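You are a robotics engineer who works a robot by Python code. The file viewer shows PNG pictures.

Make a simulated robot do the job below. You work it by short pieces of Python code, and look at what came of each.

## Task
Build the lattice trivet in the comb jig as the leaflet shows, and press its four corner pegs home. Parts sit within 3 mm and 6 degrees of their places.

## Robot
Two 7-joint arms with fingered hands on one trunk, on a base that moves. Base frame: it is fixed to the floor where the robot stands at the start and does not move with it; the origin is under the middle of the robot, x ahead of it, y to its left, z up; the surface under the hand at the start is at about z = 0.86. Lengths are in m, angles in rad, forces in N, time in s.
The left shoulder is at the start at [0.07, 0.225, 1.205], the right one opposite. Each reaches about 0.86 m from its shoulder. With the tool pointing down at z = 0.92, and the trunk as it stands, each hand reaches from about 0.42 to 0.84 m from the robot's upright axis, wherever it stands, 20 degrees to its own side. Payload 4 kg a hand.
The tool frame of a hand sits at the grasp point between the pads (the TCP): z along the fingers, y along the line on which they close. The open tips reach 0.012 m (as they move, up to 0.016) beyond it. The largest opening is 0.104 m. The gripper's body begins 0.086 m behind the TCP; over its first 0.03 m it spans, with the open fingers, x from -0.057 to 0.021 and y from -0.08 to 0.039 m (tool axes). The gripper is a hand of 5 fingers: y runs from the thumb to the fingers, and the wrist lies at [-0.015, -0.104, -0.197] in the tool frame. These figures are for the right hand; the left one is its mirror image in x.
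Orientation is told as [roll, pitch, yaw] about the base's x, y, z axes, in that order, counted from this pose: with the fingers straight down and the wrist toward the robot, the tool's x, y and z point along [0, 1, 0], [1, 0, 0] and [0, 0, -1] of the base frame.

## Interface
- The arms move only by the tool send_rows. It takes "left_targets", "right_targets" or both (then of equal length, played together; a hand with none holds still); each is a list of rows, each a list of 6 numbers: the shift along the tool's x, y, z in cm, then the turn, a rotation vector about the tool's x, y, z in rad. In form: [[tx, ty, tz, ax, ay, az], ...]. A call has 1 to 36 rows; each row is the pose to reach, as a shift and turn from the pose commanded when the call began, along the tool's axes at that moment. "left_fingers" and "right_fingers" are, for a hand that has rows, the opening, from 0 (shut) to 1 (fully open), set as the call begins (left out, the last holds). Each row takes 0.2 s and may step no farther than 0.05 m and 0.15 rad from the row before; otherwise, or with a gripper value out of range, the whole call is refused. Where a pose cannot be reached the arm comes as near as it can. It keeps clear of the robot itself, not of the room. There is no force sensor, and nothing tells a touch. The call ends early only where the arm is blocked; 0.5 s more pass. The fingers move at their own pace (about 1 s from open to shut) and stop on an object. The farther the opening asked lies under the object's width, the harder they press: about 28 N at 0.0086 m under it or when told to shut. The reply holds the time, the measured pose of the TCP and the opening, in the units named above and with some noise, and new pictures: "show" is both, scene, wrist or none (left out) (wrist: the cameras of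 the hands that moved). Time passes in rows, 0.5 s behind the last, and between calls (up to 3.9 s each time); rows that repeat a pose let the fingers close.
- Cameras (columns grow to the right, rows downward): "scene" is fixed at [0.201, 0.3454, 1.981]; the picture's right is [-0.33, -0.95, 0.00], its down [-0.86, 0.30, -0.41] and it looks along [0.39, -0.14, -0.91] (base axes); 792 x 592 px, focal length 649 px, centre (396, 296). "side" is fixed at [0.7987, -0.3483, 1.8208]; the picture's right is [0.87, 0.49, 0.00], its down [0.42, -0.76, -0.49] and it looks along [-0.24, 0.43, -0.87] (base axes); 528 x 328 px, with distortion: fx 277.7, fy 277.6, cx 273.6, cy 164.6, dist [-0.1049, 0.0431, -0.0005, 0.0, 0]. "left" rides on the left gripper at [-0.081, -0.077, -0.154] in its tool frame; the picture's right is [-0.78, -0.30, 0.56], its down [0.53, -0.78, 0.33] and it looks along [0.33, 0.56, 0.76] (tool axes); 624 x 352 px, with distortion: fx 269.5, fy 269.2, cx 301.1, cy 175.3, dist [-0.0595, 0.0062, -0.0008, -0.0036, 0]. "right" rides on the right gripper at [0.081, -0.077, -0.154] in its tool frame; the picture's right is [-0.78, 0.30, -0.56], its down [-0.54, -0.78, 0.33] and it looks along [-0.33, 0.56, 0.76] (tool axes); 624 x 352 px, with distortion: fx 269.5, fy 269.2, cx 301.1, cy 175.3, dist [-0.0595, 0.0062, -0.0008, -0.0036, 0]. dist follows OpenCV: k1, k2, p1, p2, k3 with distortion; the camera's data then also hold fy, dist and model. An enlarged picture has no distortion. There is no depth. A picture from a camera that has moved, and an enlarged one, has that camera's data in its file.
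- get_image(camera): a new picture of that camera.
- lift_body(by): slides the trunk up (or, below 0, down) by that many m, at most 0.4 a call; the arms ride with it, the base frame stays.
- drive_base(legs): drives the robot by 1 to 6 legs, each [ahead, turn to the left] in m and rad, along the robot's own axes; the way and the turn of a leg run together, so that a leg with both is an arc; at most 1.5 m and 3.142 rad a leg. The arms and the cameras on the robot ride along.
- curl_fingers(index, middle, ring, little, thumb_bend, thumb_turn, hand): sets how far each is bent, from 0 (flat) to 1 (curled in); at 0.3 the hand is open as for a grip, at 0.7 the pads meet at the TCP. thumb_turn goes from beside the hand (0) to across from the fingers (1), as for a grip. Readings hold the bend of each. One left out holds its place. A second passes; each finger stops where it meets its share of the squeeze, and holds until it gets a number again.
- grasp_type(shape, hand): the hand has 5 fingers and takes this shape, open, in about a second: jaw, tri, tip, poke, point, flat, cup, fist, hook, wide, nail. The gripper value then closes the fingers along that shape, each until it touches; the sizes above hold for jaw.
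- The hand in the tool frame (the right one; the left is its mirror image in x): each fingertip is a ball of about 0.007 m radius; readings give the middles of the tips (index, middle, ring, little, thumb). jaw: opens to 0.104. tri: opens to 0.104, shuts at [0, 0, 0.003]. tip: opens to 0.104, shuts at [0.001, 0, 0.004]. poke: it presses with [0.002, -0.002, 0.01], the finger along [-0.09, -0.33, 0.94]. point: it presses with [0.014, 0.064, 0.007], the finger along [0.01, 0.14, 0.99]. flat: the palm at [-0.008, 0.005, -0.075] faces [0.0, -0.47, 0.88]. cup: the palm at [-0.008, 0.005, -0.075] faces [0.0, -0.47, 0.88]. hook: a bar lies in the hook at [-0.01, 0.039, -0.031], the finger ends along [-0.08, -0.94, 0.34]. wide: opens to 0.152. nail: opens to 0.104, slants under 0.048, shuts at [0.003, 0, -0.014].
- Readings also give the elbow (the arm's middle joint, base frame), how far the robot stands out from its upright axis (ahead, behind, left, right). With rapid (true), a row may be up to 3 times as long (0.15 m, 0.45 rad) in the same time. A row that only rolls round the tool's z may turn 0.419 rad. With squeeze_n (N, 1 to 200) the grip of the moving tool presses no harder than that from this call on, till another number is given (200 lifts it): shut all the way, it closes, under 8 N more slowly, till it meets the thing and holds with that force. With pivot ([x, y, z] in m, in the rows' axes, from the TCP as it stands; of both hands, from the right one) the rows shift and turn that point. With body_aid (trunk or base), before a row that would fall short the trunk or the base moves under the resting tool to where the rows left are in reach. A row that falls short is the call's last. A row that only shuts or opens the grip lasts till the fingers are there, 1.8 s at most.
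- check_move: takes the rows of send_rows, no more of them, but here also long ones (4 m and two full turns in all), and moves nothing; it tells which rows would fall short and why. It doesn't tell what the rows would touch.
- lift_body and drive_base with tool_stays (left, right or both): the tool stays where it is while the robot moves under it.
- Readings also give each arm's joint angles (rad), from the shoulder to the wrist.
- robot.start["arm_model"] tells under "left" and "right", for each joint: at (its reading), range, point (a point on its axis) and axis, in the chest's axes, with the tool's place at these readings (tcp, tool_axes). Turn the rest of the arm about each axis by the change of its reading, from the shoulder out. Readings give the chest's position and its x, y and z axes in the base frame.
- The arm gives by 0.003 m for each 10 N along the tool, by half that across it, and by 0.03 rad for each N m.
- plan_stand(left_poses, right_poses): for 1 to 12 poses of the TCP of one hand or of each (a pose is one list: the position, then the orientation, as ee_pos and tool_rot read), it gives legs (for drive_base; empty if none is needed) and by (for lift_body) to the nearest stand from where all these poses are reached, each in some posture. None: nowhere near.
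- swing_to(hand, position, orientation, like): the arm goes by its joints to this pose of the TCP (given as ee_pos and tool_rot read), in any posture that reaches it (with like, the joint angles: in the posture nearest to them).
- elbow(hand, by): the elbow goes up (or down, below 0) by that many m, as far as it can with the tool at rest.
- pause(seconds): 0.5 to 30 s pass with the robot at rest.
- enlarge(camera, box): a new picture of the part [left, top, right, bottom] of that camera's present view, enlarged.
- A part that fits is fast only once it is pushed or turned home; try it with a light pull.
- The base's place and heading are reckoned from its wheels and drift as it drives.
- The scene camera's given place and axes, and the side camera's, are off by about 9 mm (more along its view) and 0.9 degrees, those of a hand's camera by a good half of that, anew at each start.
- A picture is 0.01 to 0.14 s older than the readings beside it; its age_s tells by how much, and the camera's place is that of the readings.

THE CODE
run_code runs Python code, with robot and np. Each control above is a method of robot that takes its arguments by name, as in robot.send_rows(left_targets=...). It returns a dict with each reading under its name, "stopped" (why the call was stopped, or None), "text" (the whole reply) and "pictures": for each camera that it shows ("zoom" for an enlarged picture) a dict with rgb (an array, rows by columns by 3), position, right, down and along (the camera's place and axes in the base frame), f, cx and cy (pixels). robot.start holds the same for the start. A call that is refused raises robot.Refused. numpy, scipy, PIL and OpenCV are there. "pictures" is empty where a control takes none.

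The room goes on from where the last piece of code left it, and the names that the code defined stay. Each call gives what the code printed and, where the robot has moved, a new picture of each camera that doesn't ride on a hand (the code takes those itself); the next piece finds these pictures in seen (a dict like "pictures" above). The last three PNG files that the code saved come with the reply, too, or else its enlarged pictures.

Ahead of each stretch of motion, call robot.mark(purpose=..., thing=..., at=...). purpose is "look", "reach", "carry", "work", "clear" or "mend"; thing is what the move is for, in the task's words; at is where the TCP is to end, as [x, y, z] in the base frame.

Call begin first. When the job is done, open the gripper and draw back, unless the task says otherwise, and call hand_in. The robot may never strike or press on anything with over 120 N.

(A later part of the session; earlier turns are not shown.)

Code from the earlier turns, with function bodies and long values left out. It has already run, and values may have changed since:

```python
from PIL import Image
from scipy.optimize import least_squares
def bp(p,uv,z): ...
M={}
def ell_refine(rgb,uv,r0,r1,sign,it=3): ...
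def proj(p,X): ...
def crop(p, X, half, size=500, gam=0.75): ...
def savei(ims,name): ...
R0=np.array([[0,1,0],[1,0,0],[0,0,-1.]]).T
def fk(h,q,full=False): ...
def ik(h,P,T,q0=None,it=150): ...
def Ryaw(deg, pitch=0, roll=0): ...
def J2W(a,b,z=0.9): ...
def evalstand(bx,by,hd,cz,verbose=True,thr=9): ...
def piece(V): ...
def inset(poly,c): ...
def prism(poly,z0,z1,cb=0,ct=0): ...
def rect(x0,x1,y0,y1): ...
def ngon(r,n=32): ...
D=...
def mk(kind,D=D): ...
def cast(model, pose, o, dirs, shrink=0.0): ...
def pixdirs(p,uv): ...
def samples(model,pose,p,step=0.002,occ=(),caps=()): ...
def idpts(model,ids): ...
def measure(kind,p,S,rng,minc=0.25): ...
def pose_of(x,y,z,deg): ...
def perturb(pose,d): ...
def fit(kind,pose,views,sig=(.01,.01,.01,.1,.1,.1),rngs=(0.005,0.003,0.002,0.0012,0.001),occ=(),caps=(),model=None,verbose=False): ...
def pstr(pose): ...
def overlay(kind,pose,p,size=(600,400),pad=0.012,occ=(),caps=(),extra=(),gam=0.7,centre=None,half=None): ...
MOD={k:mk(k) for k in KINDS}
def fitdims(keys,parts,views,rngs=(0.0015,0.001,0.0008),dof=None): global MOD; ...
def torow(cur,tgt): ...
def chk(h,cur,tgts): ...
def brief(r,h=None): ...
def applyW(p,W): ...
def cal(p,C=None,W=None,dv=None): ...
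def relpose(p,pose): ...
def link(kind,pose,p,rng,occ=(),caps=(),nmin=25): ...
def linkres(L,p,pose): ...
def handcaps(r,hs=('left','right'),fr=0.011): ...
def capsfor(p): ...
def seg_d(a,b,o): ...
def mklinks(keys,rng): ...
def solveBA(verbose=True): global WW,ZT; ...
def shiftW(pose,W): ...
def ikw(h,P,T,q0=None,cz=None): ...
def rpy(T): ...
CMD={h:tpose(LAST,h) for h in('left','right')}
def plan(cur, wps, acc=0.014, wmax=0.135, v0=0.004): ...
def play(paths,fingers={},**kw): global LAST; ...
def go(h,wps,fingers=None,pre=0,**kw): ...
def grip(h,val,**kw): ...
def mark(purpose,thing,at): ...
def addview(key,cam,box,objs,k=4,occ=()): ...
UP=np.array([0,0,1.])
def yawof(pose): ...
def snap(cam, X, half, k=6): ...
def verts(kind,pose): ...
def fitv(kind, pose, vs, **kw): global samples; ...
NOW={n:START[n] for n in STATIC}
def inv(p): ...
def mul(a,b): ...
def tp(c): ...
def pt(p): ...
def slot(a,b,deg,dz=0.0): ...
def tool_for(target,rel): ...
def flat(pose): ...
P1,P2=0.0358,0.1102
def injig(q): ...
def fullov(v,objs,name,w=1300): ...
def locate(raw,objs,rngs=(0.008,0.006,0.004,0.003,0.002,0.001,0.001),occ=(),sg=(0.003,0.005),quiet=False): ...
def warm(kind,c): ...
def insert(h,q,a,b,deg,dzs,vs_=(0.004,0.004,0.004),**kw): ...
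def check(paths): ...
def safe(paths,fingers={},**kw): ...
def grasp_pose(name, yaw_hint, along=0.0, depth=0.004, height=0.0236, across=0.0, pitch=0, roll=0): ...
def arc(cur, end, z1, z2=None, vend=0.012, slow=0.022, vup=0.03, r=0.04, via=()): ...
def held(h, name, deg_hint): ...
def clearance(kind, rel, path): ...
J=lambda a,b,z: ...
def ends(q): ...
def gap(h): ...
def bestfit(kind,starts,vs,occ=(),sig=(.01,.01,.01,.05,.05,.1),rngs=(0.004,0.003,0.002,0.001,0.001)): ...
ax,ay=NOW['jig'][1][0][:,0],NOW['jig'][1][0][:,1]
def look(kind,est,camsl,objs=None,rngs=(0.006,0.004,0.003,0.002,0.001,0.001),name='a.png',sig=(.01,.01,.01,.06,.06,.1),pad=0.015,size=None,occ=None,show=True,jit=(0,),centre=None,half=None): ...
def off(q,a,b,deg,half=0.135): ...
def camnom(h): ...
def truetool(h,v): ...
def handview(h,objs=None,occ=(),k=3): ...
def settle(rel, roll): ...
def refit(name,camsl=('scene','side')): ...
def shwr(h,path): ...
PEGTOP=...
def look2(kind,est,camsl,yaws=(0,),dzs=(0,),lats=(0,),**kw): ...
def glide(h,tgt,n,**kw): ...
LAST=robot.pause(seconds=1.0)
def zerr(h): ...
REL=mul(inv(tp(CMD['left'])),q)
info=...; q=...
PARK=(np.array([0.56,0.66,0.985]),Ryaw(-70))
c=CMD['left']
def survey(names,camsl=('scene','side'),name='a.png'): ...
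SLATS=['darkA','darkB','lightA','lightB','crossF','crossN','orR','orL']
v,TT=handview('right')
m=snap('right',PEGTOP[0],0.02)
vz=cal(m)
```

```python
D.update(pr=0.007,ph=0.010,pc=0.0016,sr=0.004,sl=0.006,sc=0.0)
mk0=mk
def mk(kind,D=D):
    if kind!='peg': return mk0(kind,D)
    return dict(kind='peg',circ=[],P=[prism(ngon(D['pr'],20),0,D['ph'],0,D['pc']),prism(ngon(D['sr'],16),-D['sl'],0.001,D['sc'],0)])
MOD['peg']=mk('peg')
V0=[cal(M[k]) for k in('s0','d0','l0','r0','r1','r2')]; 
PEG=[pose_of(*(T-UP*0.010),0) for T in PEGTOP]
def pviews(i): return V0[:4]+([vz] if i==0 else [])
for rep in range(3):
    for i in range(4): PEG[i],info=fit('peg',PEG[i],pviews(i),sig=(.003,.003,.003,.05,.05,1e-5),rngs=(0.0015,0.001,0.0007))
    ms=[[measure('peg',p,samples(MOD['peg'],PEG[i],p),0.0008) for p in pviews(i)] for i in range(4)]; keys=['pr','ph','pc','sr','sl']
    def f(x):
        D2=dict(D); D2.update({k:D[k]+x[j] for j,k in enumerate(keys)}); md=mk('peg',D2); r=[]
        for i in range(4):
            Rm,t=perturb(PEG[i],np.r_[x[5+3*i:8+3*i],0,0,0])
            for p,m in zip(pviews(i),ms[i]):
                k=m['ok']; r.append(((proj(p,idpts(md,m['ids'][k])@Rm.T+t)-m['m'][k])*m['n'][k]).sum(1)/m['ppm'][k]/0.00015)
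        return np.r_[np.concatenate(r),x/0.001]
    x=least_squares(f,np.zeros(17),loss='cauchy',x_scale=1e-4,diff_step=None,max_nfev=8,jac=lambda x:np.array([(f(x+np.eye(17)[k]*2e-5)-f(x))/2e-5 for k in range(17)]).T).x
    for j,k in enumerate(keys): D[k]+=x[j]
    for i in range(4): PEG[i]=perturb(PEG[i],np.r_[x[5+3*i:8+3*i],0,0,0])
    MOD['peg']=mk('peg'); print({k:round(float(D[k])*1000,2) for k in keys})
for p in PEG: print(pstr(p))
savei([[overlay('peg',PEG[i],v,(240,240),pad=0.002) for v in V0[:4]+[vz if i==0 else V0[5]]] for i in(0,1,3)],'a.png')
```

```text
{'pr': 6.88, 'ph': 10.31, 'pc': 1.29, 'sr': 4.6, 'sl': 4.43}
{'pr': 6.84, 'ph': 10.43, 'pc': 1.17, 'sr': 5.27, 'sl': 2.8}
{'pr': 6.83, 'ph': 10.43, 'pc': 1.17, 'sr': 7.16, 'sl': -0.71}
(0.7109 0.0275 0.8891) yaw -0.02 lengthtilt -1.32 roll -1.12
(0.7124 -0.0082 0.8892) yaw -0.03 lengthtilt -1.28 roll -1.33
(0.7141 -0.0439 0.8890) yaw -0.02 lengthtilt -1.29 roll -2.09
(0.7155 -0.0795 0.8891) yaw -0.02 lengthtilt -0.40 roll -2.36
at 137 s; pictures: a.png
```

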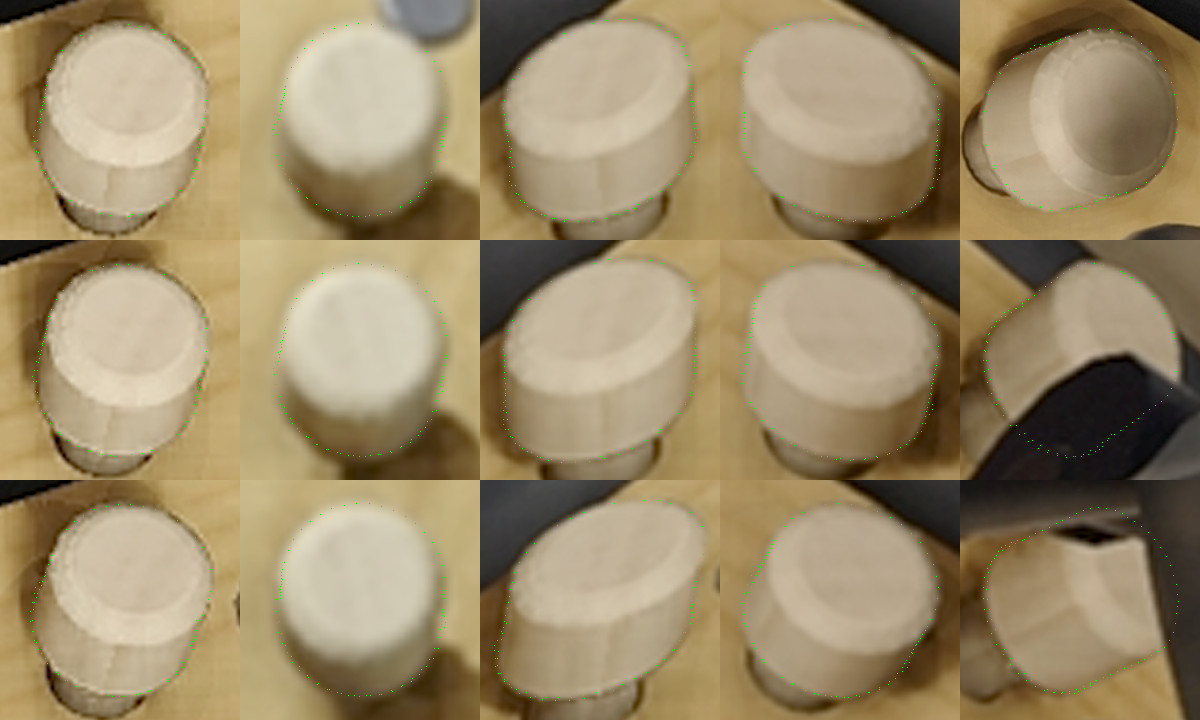

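```python
D.update(pr=0.0069,ph=0.0104,pc=0.0015,sr=0.004,sl=0.02,sc=0.001); MOD['peg']=mk('peg')
def peg_grasp(i,yw):
    T=Ryaw(yw); return (PEG[i][1]+UP*0.008-T[:,1]*0.001+T[:,0]*0.0003,T)
G=peg_grasp(0,2.4); mark('reach','first corner peg',G[0])
go('right',[(G[0],G[1],0.008)])
grip('right',0.0,squeeze_n=12); print(LAST['right_fingertips'],LAST['right_bend'])
HS=0.024
def pegpose(a,b,dz,deg=0): return slot(a,b,deg,HS+dz)
REL=mul(inv(tp(CMD['right'])),(Ryaw(2.4)@R0.T,PEG[0][1]))
YW=75; Hv=tool_for(pegpose(P2,-P2,0.031,YW),REL); mark('carry','first corner peg',tool_for(pegpose(P2,-P2,0.003,YW),REL)[0])
c=CMD['right']; path=plan(c,[(c[0]+UP*0.022,c[1],0.008,0),(c[0]+UP*0.06,c[1],0.03,0.025),(np.array([0.655,0.14,0.965]),Ryaw(45),0.045,0.05),(Hv[0]+UP*0.022,Hv[1],0.045,0.02),(Hv[0],Hv[1],0.015)])
print(len(path),shwr('right',path))
safe({'right':path}); print(LAST['right_fingertips'])
est=mul(tp(CMD['right']),REL)
def pegviews(est,camsl,ab):
    vs=[]
    for c in camsl:
        X=np.array([est[1]+UP*0.01,J(*ab,HS)])
        if c in('scene','side'): vs.append(cal(snap(c,X,0.02)))
        else:
            v,_=handview(c); m=snap(c,X,0.014); m['dv']=v['dv']; vs.append(cal(m))
    return vs
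vs=pegviews(est,['scene','side','right'],(P2,-P2))
savei([overlay('peg',est,v,(400,450),centre=est[1]-UP*0.01,half=0.026,gam=0.6) for v in vs],'a.png')
```

```text
right 4 rows t=138.4 at [0.7096 0.0274 0.8984] err mm [-0.3 -0.4  1.3] mrad [-0.  1. -3.] w 0.0286 chest 1.206
right 1 rows t=139.7 at [0.7098 0.0275 0.8988] err mm [-0.1 -0.3  1.7] mrad [ 0. -1. -3.] w 0.0030 chest 1.206
[[0.0086, 0.0073, 0.0035], [-0.0088, 0.0103, 0.0051], [-0.025, -0.0052, -0.0568], [-0.0356, -0.0084, -0.0634], [0.0, -0.0116, 0.0028]] [0.7, 0.67, 0.96, 0.97, 0.68, 1.0]
17 (np.float64(0.444), np.float64(0.509))
right 17 rows t=143.5 at [0.6525 0.2532 0.9393] err mm [ 0.5  0.4 -0.2] mrad [-2.  1. -2.] w 0.0024 chest 1.206
[[0.0092, 0.0063, 0.0035], [-0.0088, 0.0103, 0.0051], [-0.025, -0.0044, -0.066], [-0.0369, -0.0046, -0.0706], [0.001, -0.0099, 0.0029]]
 located right [-0.2 -0.7  1.3 -0.2  4.3 -3.4] [('redR1', 38, 1.0), ('ringLF', 227, 0.89), ('jig', 157, 0.99), ('darkA', 123, 0.9), ('darkB', 135, 0.96), ('lightA', 143, 0.94), ('lightB', 139, 0.89), ('crossF', 313, 0.99), ('crossN', 137, 0.95), ('orL', 327, 0.88)]
 tool is off its command by [ 1.  -0.3  0.9] [-2. -1. -4.]
at 144 s; pictures: scene, side, a.png
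```

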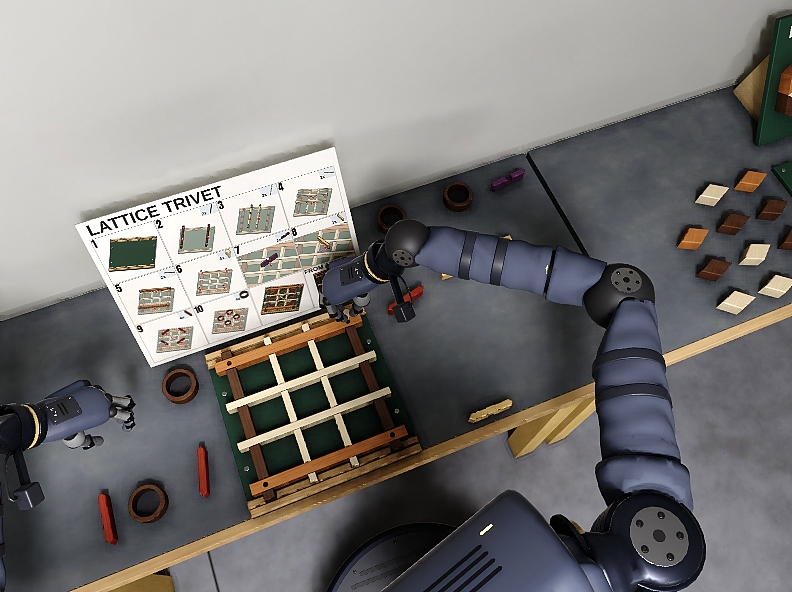

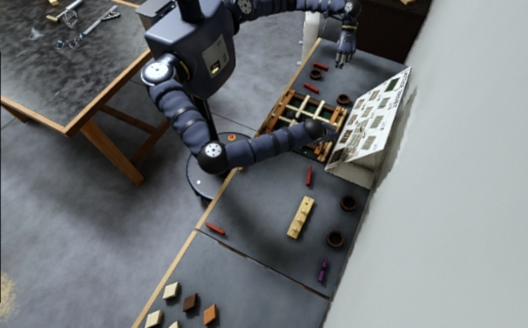

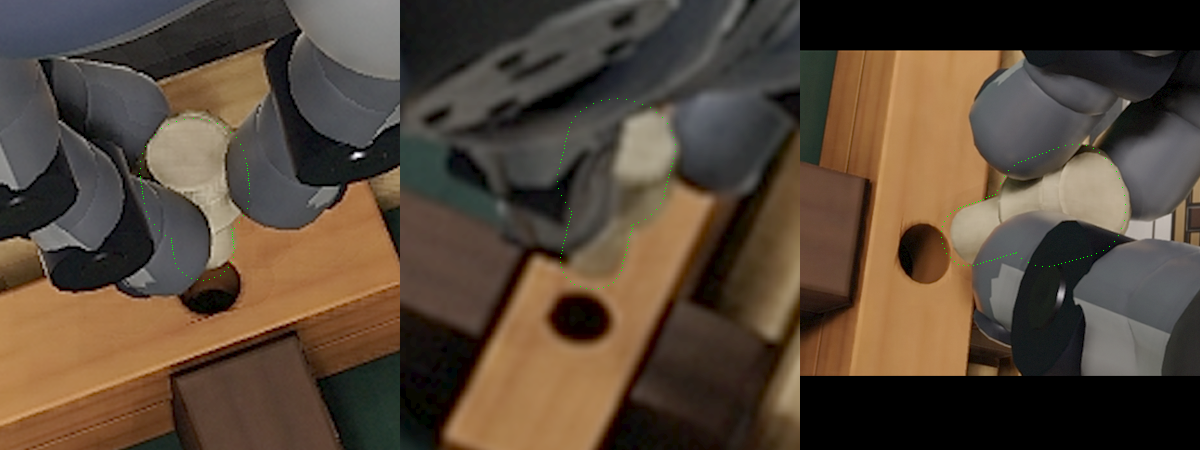

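```python
warm0=warm
def warm(kind,c):
    if kind!='peg': return warm0(kind,c)
    r,g,b=(c+4).T; return (r/b>1.08)&(r/g<1.26)&(r/b<1.9)&(r>45)
def mk(kind,D=D):
    if kind!='peg': return mk0(kind,D)
    return dict(kind='peg',circ=[(np.array([0,0,D['ph']]),D['pr']-D['pc'])],P=[prism(ngon(D['pr'],24),0,D['ph'],0,D['pc']),prism(ngon(D['sr'],20),-D['sl'],0.001,D['sc'],0)])
def tipcaps(h,TT,r=0.0078):
    P,T=TT; tips=np.array(LAST[h+'_fingertips']); out=[]
    for t,d in zip(tips[[0,1,4]],([0,0.5,-0.87],[0,0.5,-0.87],[0,-0.5,-0.87])): out.append((P+T@t,P+T@(t+np.array(d)*0.02),r if d[1]>0 else r+0.001))
    return out
v,TT=handview('right')
for w in vs: w['caps']=tipcaps('right',TT)
best=[]
for sl in(0.016,0.017,0.018,0.019,0.020,0.021,0.022):
    D['sl']=sl; MOD['peg']=mk('peg'); q,info=bestfit('peg',[perturb(est,np.r_[0,0,dz,0,0,0]) for dz in(0,0.001)],vs,sig=(.003,.003,.003,.06,.06,1e-5),rngs=(0.0015,0.001,0.0007,0.0005))
    print(sl,pstr(injig(q)),info['n'],round(info['inl'],2),round(info['med'],3),'tip',((injig(q)[0]@[0,0,-sl]+injig(q)[1])*1000).round(1)); best.append((info['med'],sl,q))
_,D['sl'],q=min(best,key=lambda b:b[0]); MOD['peg']=mk('peg')
def pegov(q,vs,name='a.png',half=0.017):
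    ims=[]
    for w in vs:
        im=overlay('peg',q,w,(450,450),centre=q[1]-UP*0.007,half=half,gam=0.65,caps=capsfor(w)); ims.append(im)
    savei(ims,name)
pegov(q,vs)
```

```text
located right [-0.2 -0.8  1.3 -0.2  4.4 -3.4] [('redR1', 38, 1.0), ('ringLF', 228, 0.89), ('jig', 157, 0.99), ('darkA', 129, 0.88), ('darkB', 135, 0.97), ('lightA', 143, 0.94), ('lightB', 139, 0.89), ('crossF', 313, 0.99), ('crossN', 146, 0.89), ('orL', 327, 0.88)]
 tool is off its command by [ 1.  -0.3  0.9] [-2. -1. -4.]
0.016 (0.1101 -0.1108 0.0560) yaw 75.01 lengthtilt 2.02 roll -0.77 [26, 22, 30] 0.79 0.19 tip [ 109.7 -110.5   40. ]
0.017 (0.1104 -0.1107 0.0554) yaw 75.01 lengthtilt 1.92 roll -0.40 [30, 27, 35] 0.84 0.199 tip [ 109.9 -110.4   38.4]
0.018 (0.1104 -0.1107 0.0557) yaw 75.01 lengthtilt 1.15 roll -0.81 [29, 22, 34] 0.88 0.125 tip [ 110.1 -110.4   37.7]
0.019 (0.1105 -0.1108 0.0559) yaw 75.01 lengthtilt 0.60 roll -1.51 [30, 22, 38] 0.9 0.167 tip [ 110.4 -110.3   36.9]
0.02 (0.1103 -0.1107 0.0558) yaw 75.00 lengthtilt 0.58 roll -0.86 [31, 21, 33] 0.86 0.124 tip [ 110.2 -110.3   35.8]
0.021 (0.1104 -0.1107 0.0559) yaw 75.01 lengthtilt 0.89 roll -1.00 [32, 20, 33] 0.84 0.147 tip [ 110.2 -110.3   34.9]
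0.022 (0.1104 -0.1108 0.0557) yaw 75.01 lengthtilt 1.29 roll -1.21 [29, 21, 32] 0.89 0.151 tip [ 110.1 -110.2   33.7]
at 144 s; pictures: a.png
```

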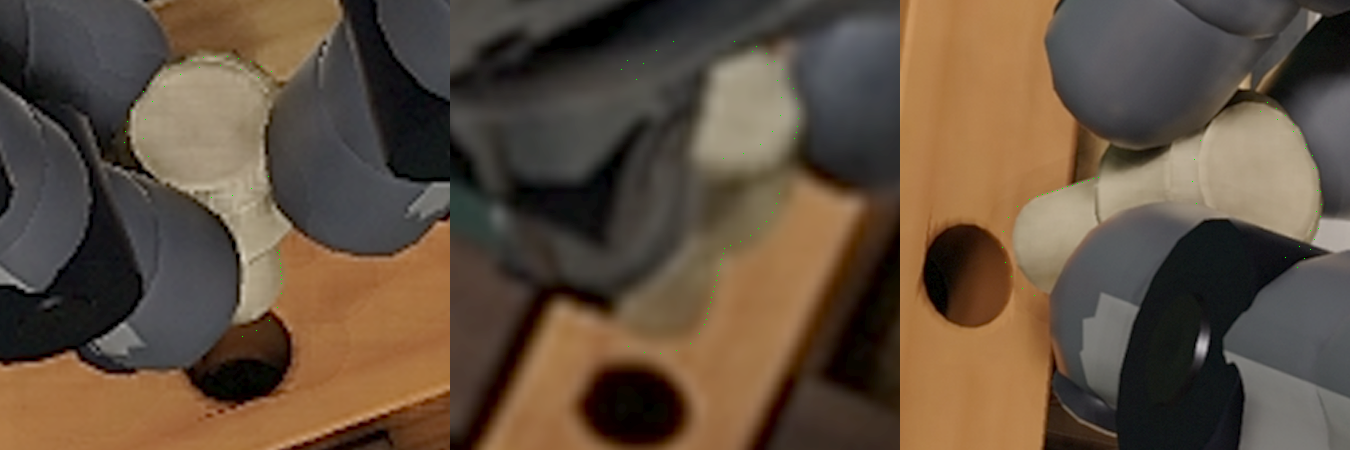

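```python
D['sl']=0.0185; MOD['peg']=mk('peg')
def holepos(a,b):
    # the hole's middle on the slat's top, from the scene camera's clear picture of the finished lattice
    v=HOLEV; c,E=ell_refine(v['rgb'].astype(np.float32)**1.5,proj(v,J(a,b,HS+0.0005)),10,17,1); return injig((np.eye(3),bp(v,c,J(0,0,HS+0.0005)[2])))[1]
q,info=bestfit('peg',[q],vs,sig=(.003,.003,.003,.04,.04,1e-5),rngs=(0.001,0.0007,0.0005)); print(pstr(injig(q)))
REL=mul(inv(tp(CMD['right'])),q)
HOLE={'FR':(0.1101,-0.1104),'FL':(0.1101,0.1100),'NR':(-0.1103,-0.1101),'NL':(-0.1103,0.1103)}
ab=HOLE['FR']
go('right',[(*tool_for(pegpose(*ab,0.022,YW),REL),0.005,0.002),(*tool_for(pegpose(*ab,0.0135,YW),REL),0.003)])
if zerr('right')<0.0018:
    go('right',[(*tool_for(pegpose(*ab,0.0015,YW),REL),0.003)]); print(LAST['right_fingertips'])
est=mul(tp(CMD['right']),REL); vs=pegviews(est,['scene','side','right'],ab); TT=truetool('right',vs[2])
for w in vs: w['caps']=tipcaps('right',TT)
occ=[(MOD['orange'],NOW['orL'][1])]
q,info=bestfit('peg',[perturb(est,np.r_[0,0,dz,0,0,0]) for dz in(0,0.002,0.004,0.006,0.008)],vs,occ=occ,sig=(.001,.001,.003,.02,.02,1e-5),rngs=(0.0015,0.001,0.0007,0.0005)); print(pstr(injig(q)),info['n'],info['inl'])
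savei([overlay('peg',q,w,(450,450),centre=q[1],half=0.02,gam=0.65,caps=capsfor(w),occ=occ) for w in vs],'a.png')
```

```text
(0.1104 -0.1108 0.0559) yaw 75.01 lengthtilt 0.83 roll -1.29
right 5 rows t=145.3 at [0.6519 0.2538 0.9226] err mm [0.3 0.4 1.5] mrad [ 6. -1. -4.] w 0.0024 chest 1.205
right 4 rows t=146.5 at [0.6512 0.2533 0.9123] err mm [-0.4 -0.1  3.2] mrad [ 7. -2. -3.] w 0.0031 chest 1.205
[[0.0075, 0.0049, 0.0026], [-0.0088, 0.0103, 0.0051], [-0.025, -0.0044, -0.066], [-0.0369, -0.0046, -0.0706], [-0.0007, -0.0112, 0.0035]]
 located right [-0.1 -1.   0.8 -2.   3.3 -1.9] [('redR1', 28, 1.0), ('ringLF', 90, 0.89), ('jig', 118, 1.0), ('darkA', 89, 0.9), ('darkB', 124, 0.97), ('lightA', 119, 0.97), ('lightB', 113, 0.87), ('crossF', 274, 0.97), ('crossN', 86, 0.99), ('orL', 282, 0.9)]
 tool is off its command by [0.9 0.4 4.1] [ 7. -6. -5.]
(0.1109 -0.1100 0.0296) yaw 75.00 lengthtilt -0.10 roll -0.11 [18, 12, 18] 0.8333333333333334
at 147 s; pictures: scene, side, a.png
```

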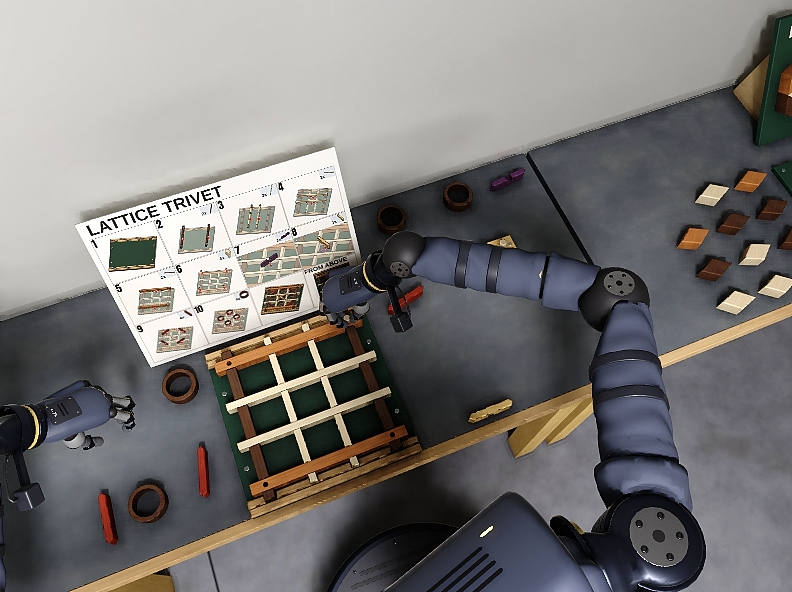

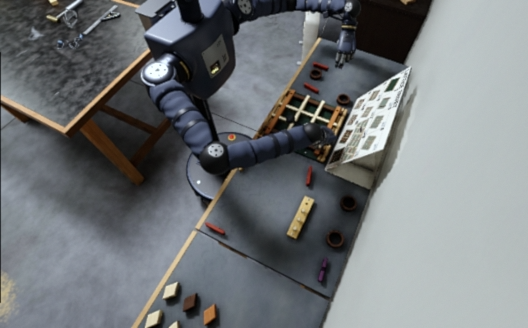

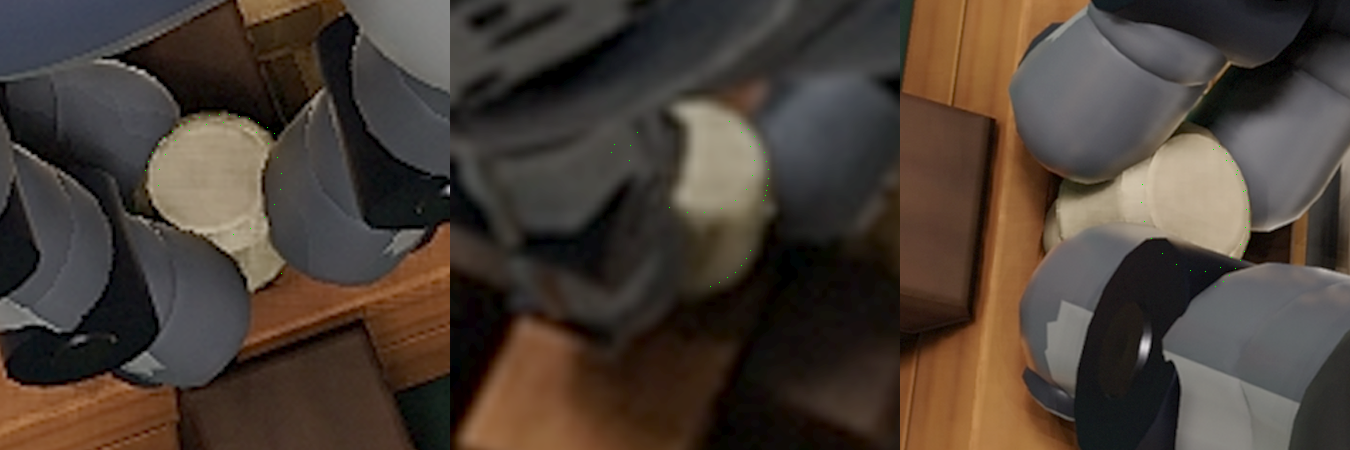

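```python
PEGREL=REL; print(PEGREL[1])
PEGS={'FR':pegpose(*HOLE['FR'],0.0053)}
def release_peg(txt,unload):
    c=CMD['right']; mark('clear',txt,c[0]+UP*unload); play({'right':[(c[0]+UP*unload,c[1])]},{'right':0.26})
def fetch_peg(i,key,txt,yw=75,gy=40):
    global REL
    G=peg_grasp(i,gy); G=(G[0]-UP*0.0005,G[1]); mark('reach',txt,G[0]); c=CMD['right']
    via=[(np.array([0.645,0.14,0.955]),Ryaw((gy+yw)/2),0.045,0.06)] if c[0][0]>0.6 else []
    if c[0][0]>0.6 and c[0][1]>0.4: via=[(np.array([0.63,0.17,0.96]),Ryaw((gy+yw)/2),0.045,0.07)]
    safe({'right':arc(c,G,0.955,0.95,vend=0.009,slow=0.018,r=0.035,via=via)})
    grip('right',0.0); t=np.array(LAST['right_fingertips'])[[0,1,4]]; print(t.tolist()); assert np.linalg.norm(t[:2].mean(0)-t[2])>0.0165
    REL=(PEGREL[0],PEGREL[1]); ab=HOLE[key]
    Hv=tool_for(pegpose(*ab,0.0245,yw),REL); mark('carry',txt,tool_for(pegpose(*ab,0.005,yw),REL)[0]); c=CMD['right']
    via=[(np.array([0.63,0.17,0.965]),Ryaw((gy+yw)/2),0.045,0.07)] if ab[0]>0 else []
    path=plan(c,[(c[0]+UP*0.018,c[1],0.009,0),(c[0]+UP*0.06,c[1],0.03,0.025)]+via+[(Hv[0]+UP*0.028,Hv[1],0.045,0.026),(Hv[0],Hv[1],0.015)])
    safe({'right':path})
def measure_peg(est,key,camsl,dzs=(0,0.0015,-0.0015),name='a.png',sig=(.003,.003,.003,.05,.05,1e-5)):
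    import io,contextlib
    with contextlib.redirect_stdout(io.StringIO()): vs=pegviews(est,camsl,HOLE[key])
    TT=truetool('right',vs[camsl.index('right')]); print('tool off',((TT[0]-CMD['right'][0])*1000).round(1))
    for w in vs: w['caps']=tipcaps('right',TT)
    occ=[(MOD['orange'],NOW['orL' if key[0]=='F' else 'orR'][1])]; e2=(est[0],est[1]+TT[0]-CMD['right'][0]-np.array([0.0005,0,0.0009]))
    q,info=bestfit('peg',[perturb(e,np.r_[0,0,dz,0,0,0]) for dz in dzs for e in(est,e2)],vs,occ=occ,sig=sig,rngs=(0.002,0.0015,0.001,0.0007,0.0005))
    iq=injig(q); print('peg',pstr(iq),info['n'],'inl %.2f'%info['inl'],'tip off hole',((iq[0]@[0,0,-D['sl']]+iq[1]-[*HOLE[key],HS])*1000).round(1))
    savei([overlay('peg',q,w,(1200//len(vs),400),centre=q[1]-UP*0.007,half=0.019,gam=0.65,caps=capsfor(w),occ=occ) for w in vs],name); return q,vs,info
release_peg('first corner peg',0.0035)
fetch_peg(1,'NR','second corner peg')
q,vs,info=measure_peg(mul(tp(CMD['right']),REL),'NR',['scene','side','right'])
```

```text
[-0.0006  0.0005  0.0071]
right 1 rows t=147.2 at [0.6508 0.2537 0.9122] err mm [-0.8  0.3 -0.4] mrad [ 6.  0. -2.] w 0.0073 chest 1.205
right 12 rows t=150.8 at [ 0.7121 -0.0081  0.8966] err mm [ 0.6  0.5 -0.1] mrad [-3.  2.  6.] w 0.0265 chest 1.204
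right 1 rows t=152.1 at [ 0.7121 -0.0082  0.8966] err mm [ 0.6  0.4 -0.1] mrad [-3.  2.  6.] w 0.0069 chest 1.204
[[0.0089, 0.0064, 0.0024], [-0.0097, 0.0116, 0.0036], [0.0008, -0.0101, 0.0017]]
right 15 rows t=156.4 at [0.4308 0.2439 0.9321] err mm [-0.6 -0.6  0. ] mrad [ 4.  3. -2.] w 0.0055 chest 1.204
tool off [ 3.2 -0.9 -0.3]
peg (-0.1077 -0.1112 0.0482) yaw 75.00 lengthtilt 0.42 roll 0.94 [6, 27, 26] inl 0.85 tip off hole [ 2.4 -1.3  5.7]
at 156 s; pictures: scene, side, a.png
```

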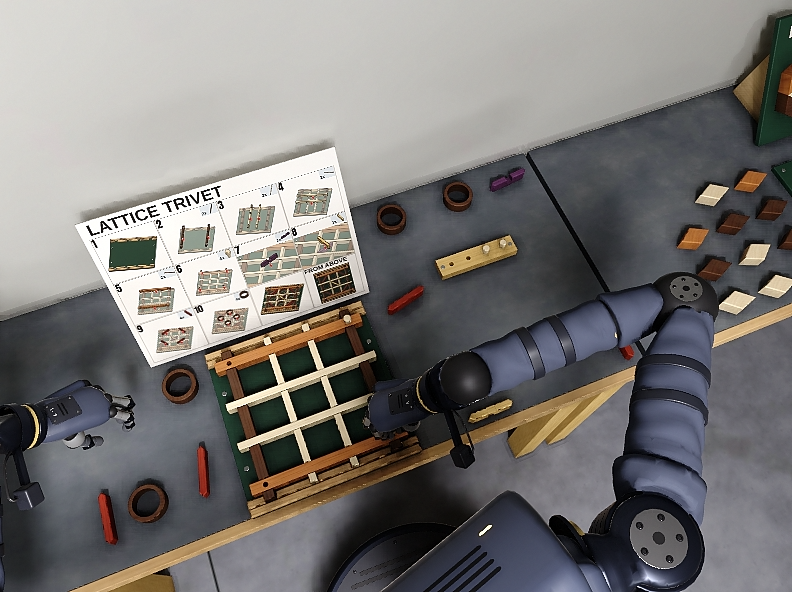

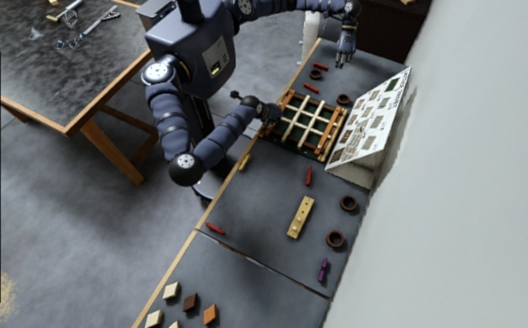

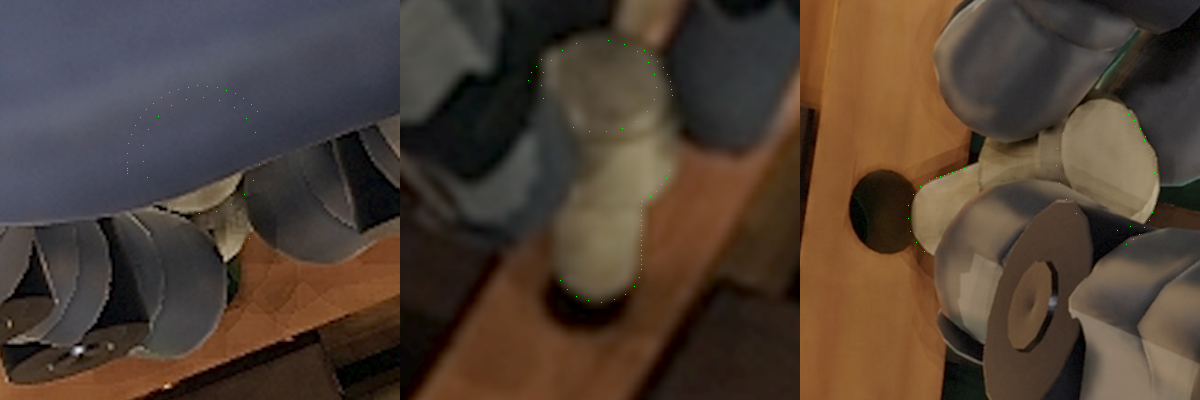

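```python
def holeov(q,vs,key,name='a.png',half=0.017,size=400):
    ims=[]
    for w in vs:
        cpt=q[1]-UP*0.012; im=overlay('peg',q,w,(size,size),centre=cpt,half=half,gam=0.55,caps=capsfor(w))
        c=proj(w,cpt); k=size/(2*half*w['f']/np.linalg.norm(q[1]-w['position']))
        for a in np.linspace(0,2*np.pi,40):
            u=(proj(w,J(HOLE[key][0]+0.0042*np.cos(a),HOLE[key][1]+0.0042*np.sin(a),HS+0.0003))-c)*k+size/2
            if 0<=u[0]<size-1 and 0<=u[1]<size-1: im[int(round(u[1])),int(round(u[0]))]=(0,255,255)
        ims.append(im)
    savei(ims,name)
holeov(q,vs[1:],'NR',size=600)
w=[cal(snap(c,PEGS['FR'][1],0.02)) for c in('scene','side')]; occ=[(MOD['orange'],NOW['orL'][1])]
qq,info=bestfit('peg',[perturb(PEGS['FR'],np.r_[0,0,dz,0,0,0]) for dz in(0,0.003,-0.003)],w,occ=occ,sig=(.001,.001,.003,.02,.02,1e-5),rngs=(0.0015,0.001,0.0007)); print(pstr(injig(qq)),info['inl'])
savei([overlay('peg',qq,v,(400,400),centre=qq[1],half=0.02,occ=occ) for v in w],'b.png')
```

```text
(0.1105 -0.1102 0.0297) yaw 0.00 lengthtilt -0.22 roll 0.25 0.8522727272727273
at 156 s; pictures: a.png, b.png
```

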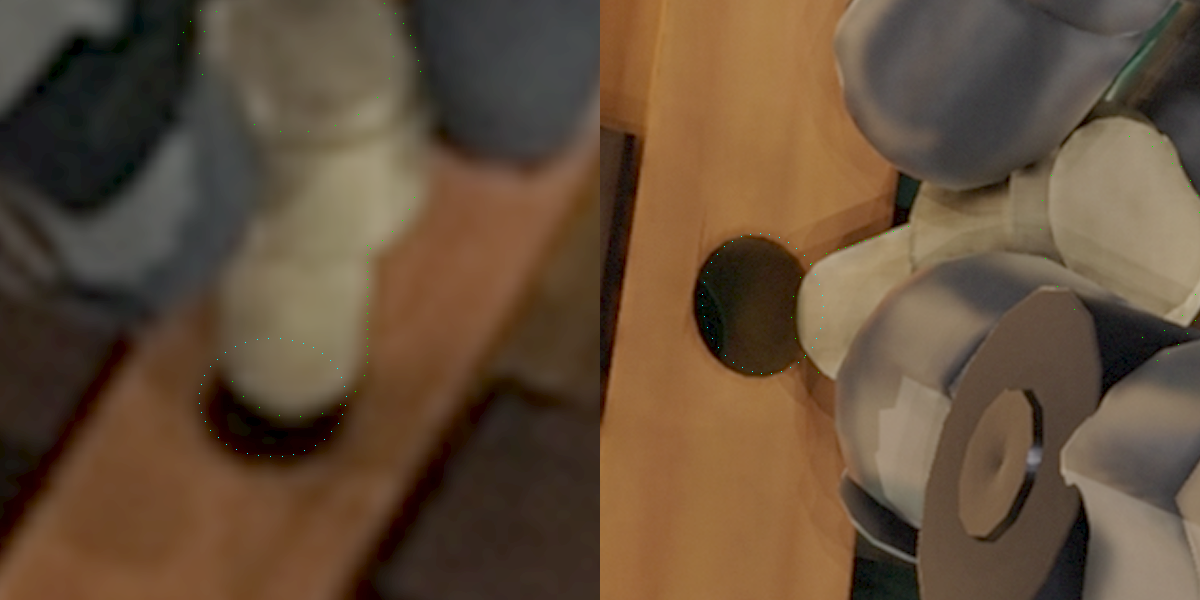

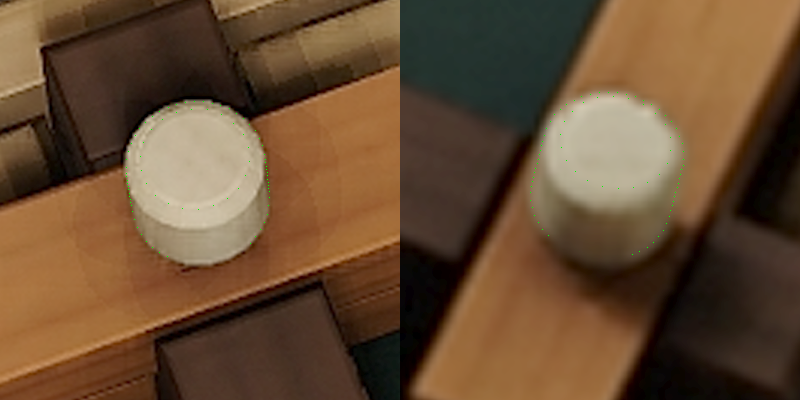

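```python
def put_peg(q,key,yw=75,bias=(0,0)):
    rel=mul(inv(tp(CMD['right'])),q); ab=np.array(HOLE[key])+bias
    go('right',[(*tool_for(pegpose(*ab,0.0205,yw),rel),0.002,0.001),(*tool_for(pegpose(*ab,0.0135,yw),rel),0.003)])
    if zerr('right')>0.0022: print('CAUGHT'); return False
    go('right',[(*tool_for(pegpose(*ab,0.0045,yw),rel),0.0035)]); PEGS[key]=pegpose(*HOLE[key],0.0055); return True
ok=put_peg(q,'NR',bias=(-0.0003,0))
q,vs,info=measure_peg(pegpose(*HOLE['NR'],0.0055,75),'NR',['scene','side','right'],dzs=(0,0.003,0.009),sig=(.001,.001,.003,.02,.02,1e-5))
```

```text
right 5 rows t=157.8 at [0.4288 0.2455 0.9212] err mm [ 0.4  0.1 -0.1] mrad [ 2. -1. -3.] w 0.0051 chest 1.204
right 3 rows t=158.8 at [0.4276 0.2455 0.9131] err mm [-0.8  0.1  0.8] mrad [ 2. -1. -3.] w 0.0046 chest 1.204
tool off [ 2.9 -0.4  2. ]
peg (-0.1087 -0.1099 0.0419) yaw 75.00 lengthtilt 0.25 roll 0.01 [0, 19, 10] inl 0.52 tip off hole [ 1.5  0.2 -0.6]
at 159 s; pictures: scene, side, a.png
```

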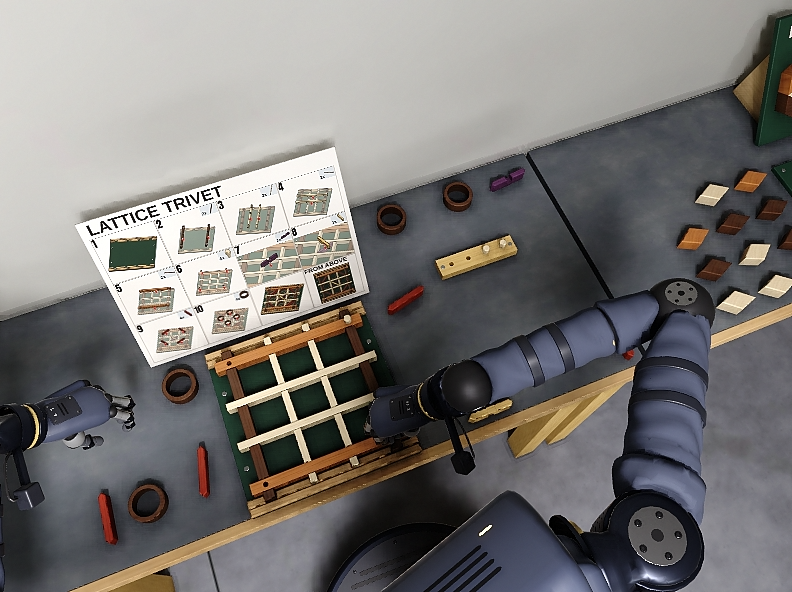

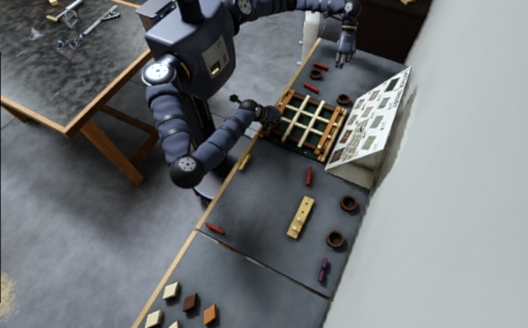

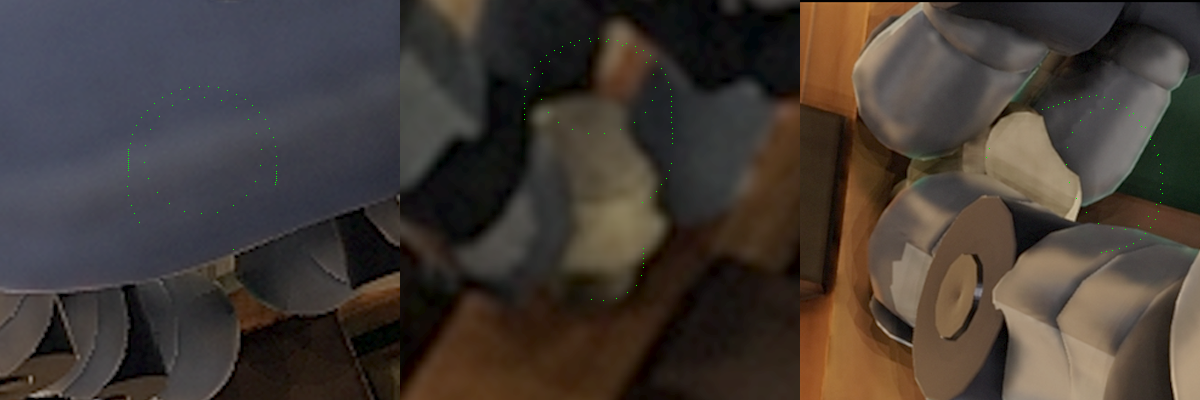

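```python
def pegcheck(key,dzs=(0.0055,),name='b.png',camsl=('scene','side')):
    e=pegpose(*HOLE[key],0.003); w=[cal(snap(c,e[1],0.02)) for c in camsl]; occ=[(MOD['orange'],NOW['orL' if key[0]=='F' else 'orR'][1])]
    qq,info=bestfit('peg',[pegpose(*HOLE[key],dz) for dz in dzs],w,occ=occ,sig=(.001,.001,.003,.02,.02,1e-5),rngs=(0.0015,0.001,0.0007)); print(key,pstr(injig(qq)),info['n'],round(info['inl'],2))
    return [overlay('peg',qq,v,(300,300),centre=qq[1],half=0.018,occ=occ) for v in w]
mark('clear','second corner peg',CMD['right'][0]); grip('right',0.26)
fetch_peg(2,'NL','third corner peg')
q,vs,info=measure_peg(mul(tp(CMD['right']),REL),'NL',['scene','left','right']); holeov(q,vs,'NL')
savei(pegcheck('NR',(0.003,0.0055,0.008)),'b.png')
```

```text
right 1 rows t=160.3 at [0.4284 0.2446 0.9146] err mm [-0.  -0.8  2.3] mrad [ 2. -1. -3.] w 0.0287 chest 1.204
right 15 rows t=164.3 at [ 0.7119 -0.0459  0.8959] err mm [-1.2 -1.6 -0.6] mrad [-1. -3.  1.] w 0.0293 chest 1.201
right 1 rows t=165.8 at [ 0.7118 -0.0456  0.8957] err mm [-1.3 -1.3 -0.8] mrad [-1. -3.  1.] w 0.0071 chest 1.201
[[0.0086, 0.0064, 0.0048], [-0.0099, 0.0102, 0.0041], [0.0015, -0.0127, 0.0028]]
right 20 rows t=170.3 at [0.4218 0.4636 0.9309] err mm [-0.5 -1.2 -1.2] mrad [2. 0. 3.] w 0.0066 chest 1.206
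tool off [ 1.4 -2.3 -1.1]
peg (-0.1097 0.1076 0.0487) yaw 75.00 lengthtilt 0.01 roll 2.56 [2, 10, 34] inl 0.98 tip off hole [ 0.4 -3.5  6.2]
NR (-0.1097 -0.1095 0.0312) yaw 0.00 lengthtilt -0.03 roll 0.03 [0, 10] 1.0
at 170 s; pictures: scene, side, a.png, b.png
```

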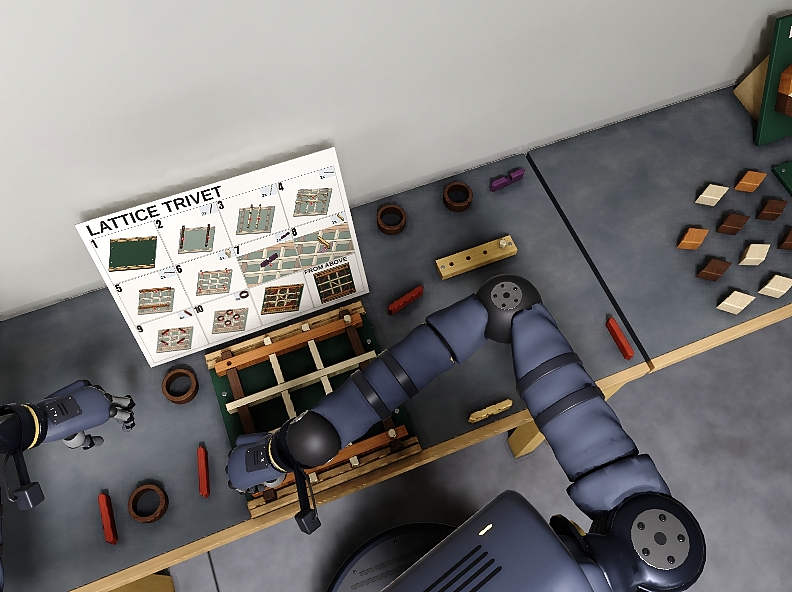

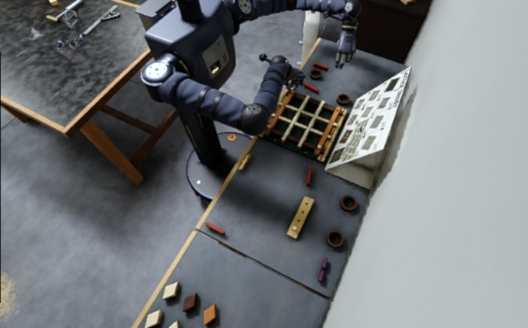

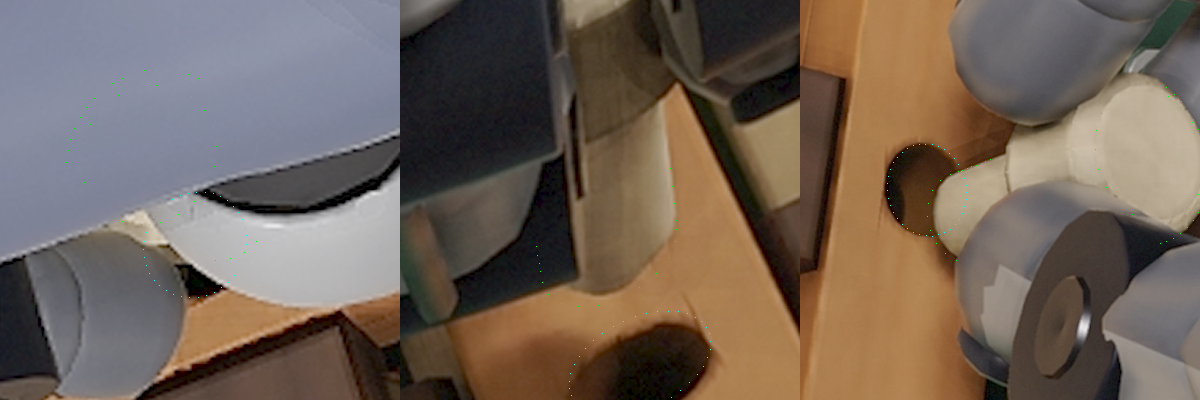

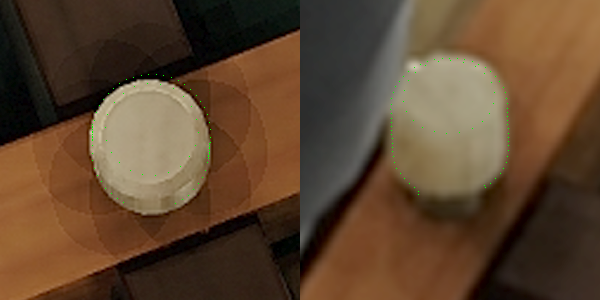

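```python
def holefix(w,key,hide=None):
    a=np.linspace(0,2*np.pi,72,endpoint=False); X=np.array([J(HOLE[key][0]+0.0042*np.cos(t),HOLE[key][1]+0.0042*np.sin(t),HS+0.0003) for t in a])
    w=dict(w); ppm=w['f']/np.linalg.norm(X[0]-w['position'])
    for rng in(0.002,0.001,0.0005):
        uv=proj(w,X); tg=np.roll(uv,-1,0)-np.roll(uv,1,0); n=np.c_[-tg[:,1],tg[:,0]]; n/=np.linalg.norm(n,axis=1)[:,None]; n*=np.sign(((uv.mean(0)-uv)*n).sum(1))[:,None]
        m=measure('orange',w,dict(uv=uv,n=n,ppm=np.full(len(uv),ppm)),rng); k=m['ok']
        if hide is not None:
            d=X-w['position']; d/=np.linalg.norm(d,axis=1)[:,None]; k&=~np.isfinite(cast(MOD['peg'],hide,w['position'],d,-0.001))
        r=((m['m']-uv)*n).sum(1)[k]; s_=least_squares(lambda x:np.r_[(n[k]@x-r)/(0.00015*ppm),x/(0.003*ppm)],np.zeros(2),loss='cauchy').x
        w['cx']+=s_[0]; w['cy']+=s_[1]
    return w
def mk(kind,D=D):
    if kind!='peg': return mk0(kind,D)
    sh=piece([[x,y,z] for r_,z in((D['sr']-D['sc'],-D['sl']),(D['sr'],-D['sl']+D['st']),(D['sr'],0.001)) for x,y in ngon(r_,20)])
    return dict(kind='peg',circ=[(np.array([0,0,D['ph']]),D['pr']-D['pc'])],P=[prism(ngon(D['pr'],24),0,D['ph'],0,D['pc']),sh])
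D['st']=0.001; MOD['peg']=mk('peg')
vf=[holefix(w,'NL',q) for w in vs[1:]]; print([(round(a['cx']-b['cx'],1),round(a['cy']-b['cy'],1)) for a,b in zip(vf,vs[1:])])
out=[]
for sl,sc,st_ in((0.0185,0.001,0.001),(0.019,0.0012,0.002),(0.020,0.0015,0.003),(0.021,0.0015,0.003),(0.020,0.002,0.003),(0.021,0.002,0.004),(0.022,0.002,0.004),(0.020,0.002,0.002),(0.018,0.0015,0.0025),(0.019,0.002,0.003)):
    D.update(sl=sl,sc=sc,st=st_); MOD['peg']=mk('peg'); qq,info=bestfit('peg',[q,perturb(q,np.r_[0,0,-0.001,0,0,0]),perturb(q,np.r_[0.001,0,-0.001,0,0,0])],vf,sig=(.003,.003,.003,.05,.05,1e-5),rngs=(0.0015,0.001,0.0007,0.0005)); iq=injig(qq)
    print((sl,sc,st_),pstr(iq),info['n'],round(info['inl'],2),round(info['med'],3),((iq[0]@[0,0,-0.0185]+iq[1]-[*HOLE['NL'],HS])*1000).round(1)); out.append((info['med'],sl,sc,st_,qq))
_,sl,sc,st_,q2=min(out,key=lambda o:o[0]); D.update(sl=sl,sc=sc,st=st_); MOD['peg']=mk('peg'); holeov(q2,vf,'NL',size=600,half=0.019)
```

```text
[(np.float64(-0.2), np.float64(4.3)), (np.float64(-2.1), np.float64(0.2))]
(0.0185, 0.001, 0.001) (-0.1098 0.1076 0.0491) yaw 75.00 lengthtilt 0.17 roll 3.63 [10, 34] 1.0 0.095 [ 0.2 -3.8  6.6]
(0.019, 0.0012, 0.002) (-0.1099 0.1076 0.0495) yaw 75.00 lengthtilt -0.65 roll 2.67 [11, 38] 1.0 0.116 [ 0.4 -3.6  7. ]
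(0.02, 0.0015, 0.003) (-0.1099 0.1076 0.0495) yaw 75.00 lengthtilt -0.54 roll 2.78 [11, 37] 1.0 0.122 [ 0.3 -3.6  7. ]
(0.021, 0.0015, 0.003) (-0.1099 0.1075 0.0494) yaw 75.00 lengthtilt -0.20 roll 3.15 [10, 34] 1.0 0.075 [ 0.2 -3.8  7. ]
(0.02, 0.002, 0.003) (-0.1099 0.1076 0.0495) yaw 75.00 lengthtilt -0.56 roll 2.75 [10, 38] 1.0 0.107 [ 0.3 -3.6  7. ]
(0.021, 0.002, 0.004) (-0.1099 0.1076 0.0495) yaw 75.00 lengthtilt -0.61 roll 2.74 [11, 38] 1.0 0.129 [ 0.3 -3.6  7. ]
(0.022, 0.002, 0.004) (-0.1099 0.1075 0.0494) yaw 75.00 lengthtilt -0.20 roll 3.05 [9, 35] 1.0 0.088 [ 0.2 -3.7  7. ]
(0.02, 0.002, 0.002) (-0.1099 0.1075 0.0495) yaw 75.00 lengthtilt -0.29 roll 3.18 [9, 34] 1.0 0.091 [ 0.2 -3.8  7. ]
(0.018, 0.0015, 0.0025) (-0.1100 0.1075 0.0494) yaw 75.00 lengthtilt 0.21 roll 3.30 [10, 37] 1.0 0.119 [-0.  -3.8  6.9]
(0.019, 0.002, 0.003) (-0.1099 0.1076 0.0495) yaw 75.00 lengthtilt -0.24 roll 2.88 [10, 40] 1.0 0.101 [ 0.2 -3.6  7. ]
at 170 s; pictures: a.png
```

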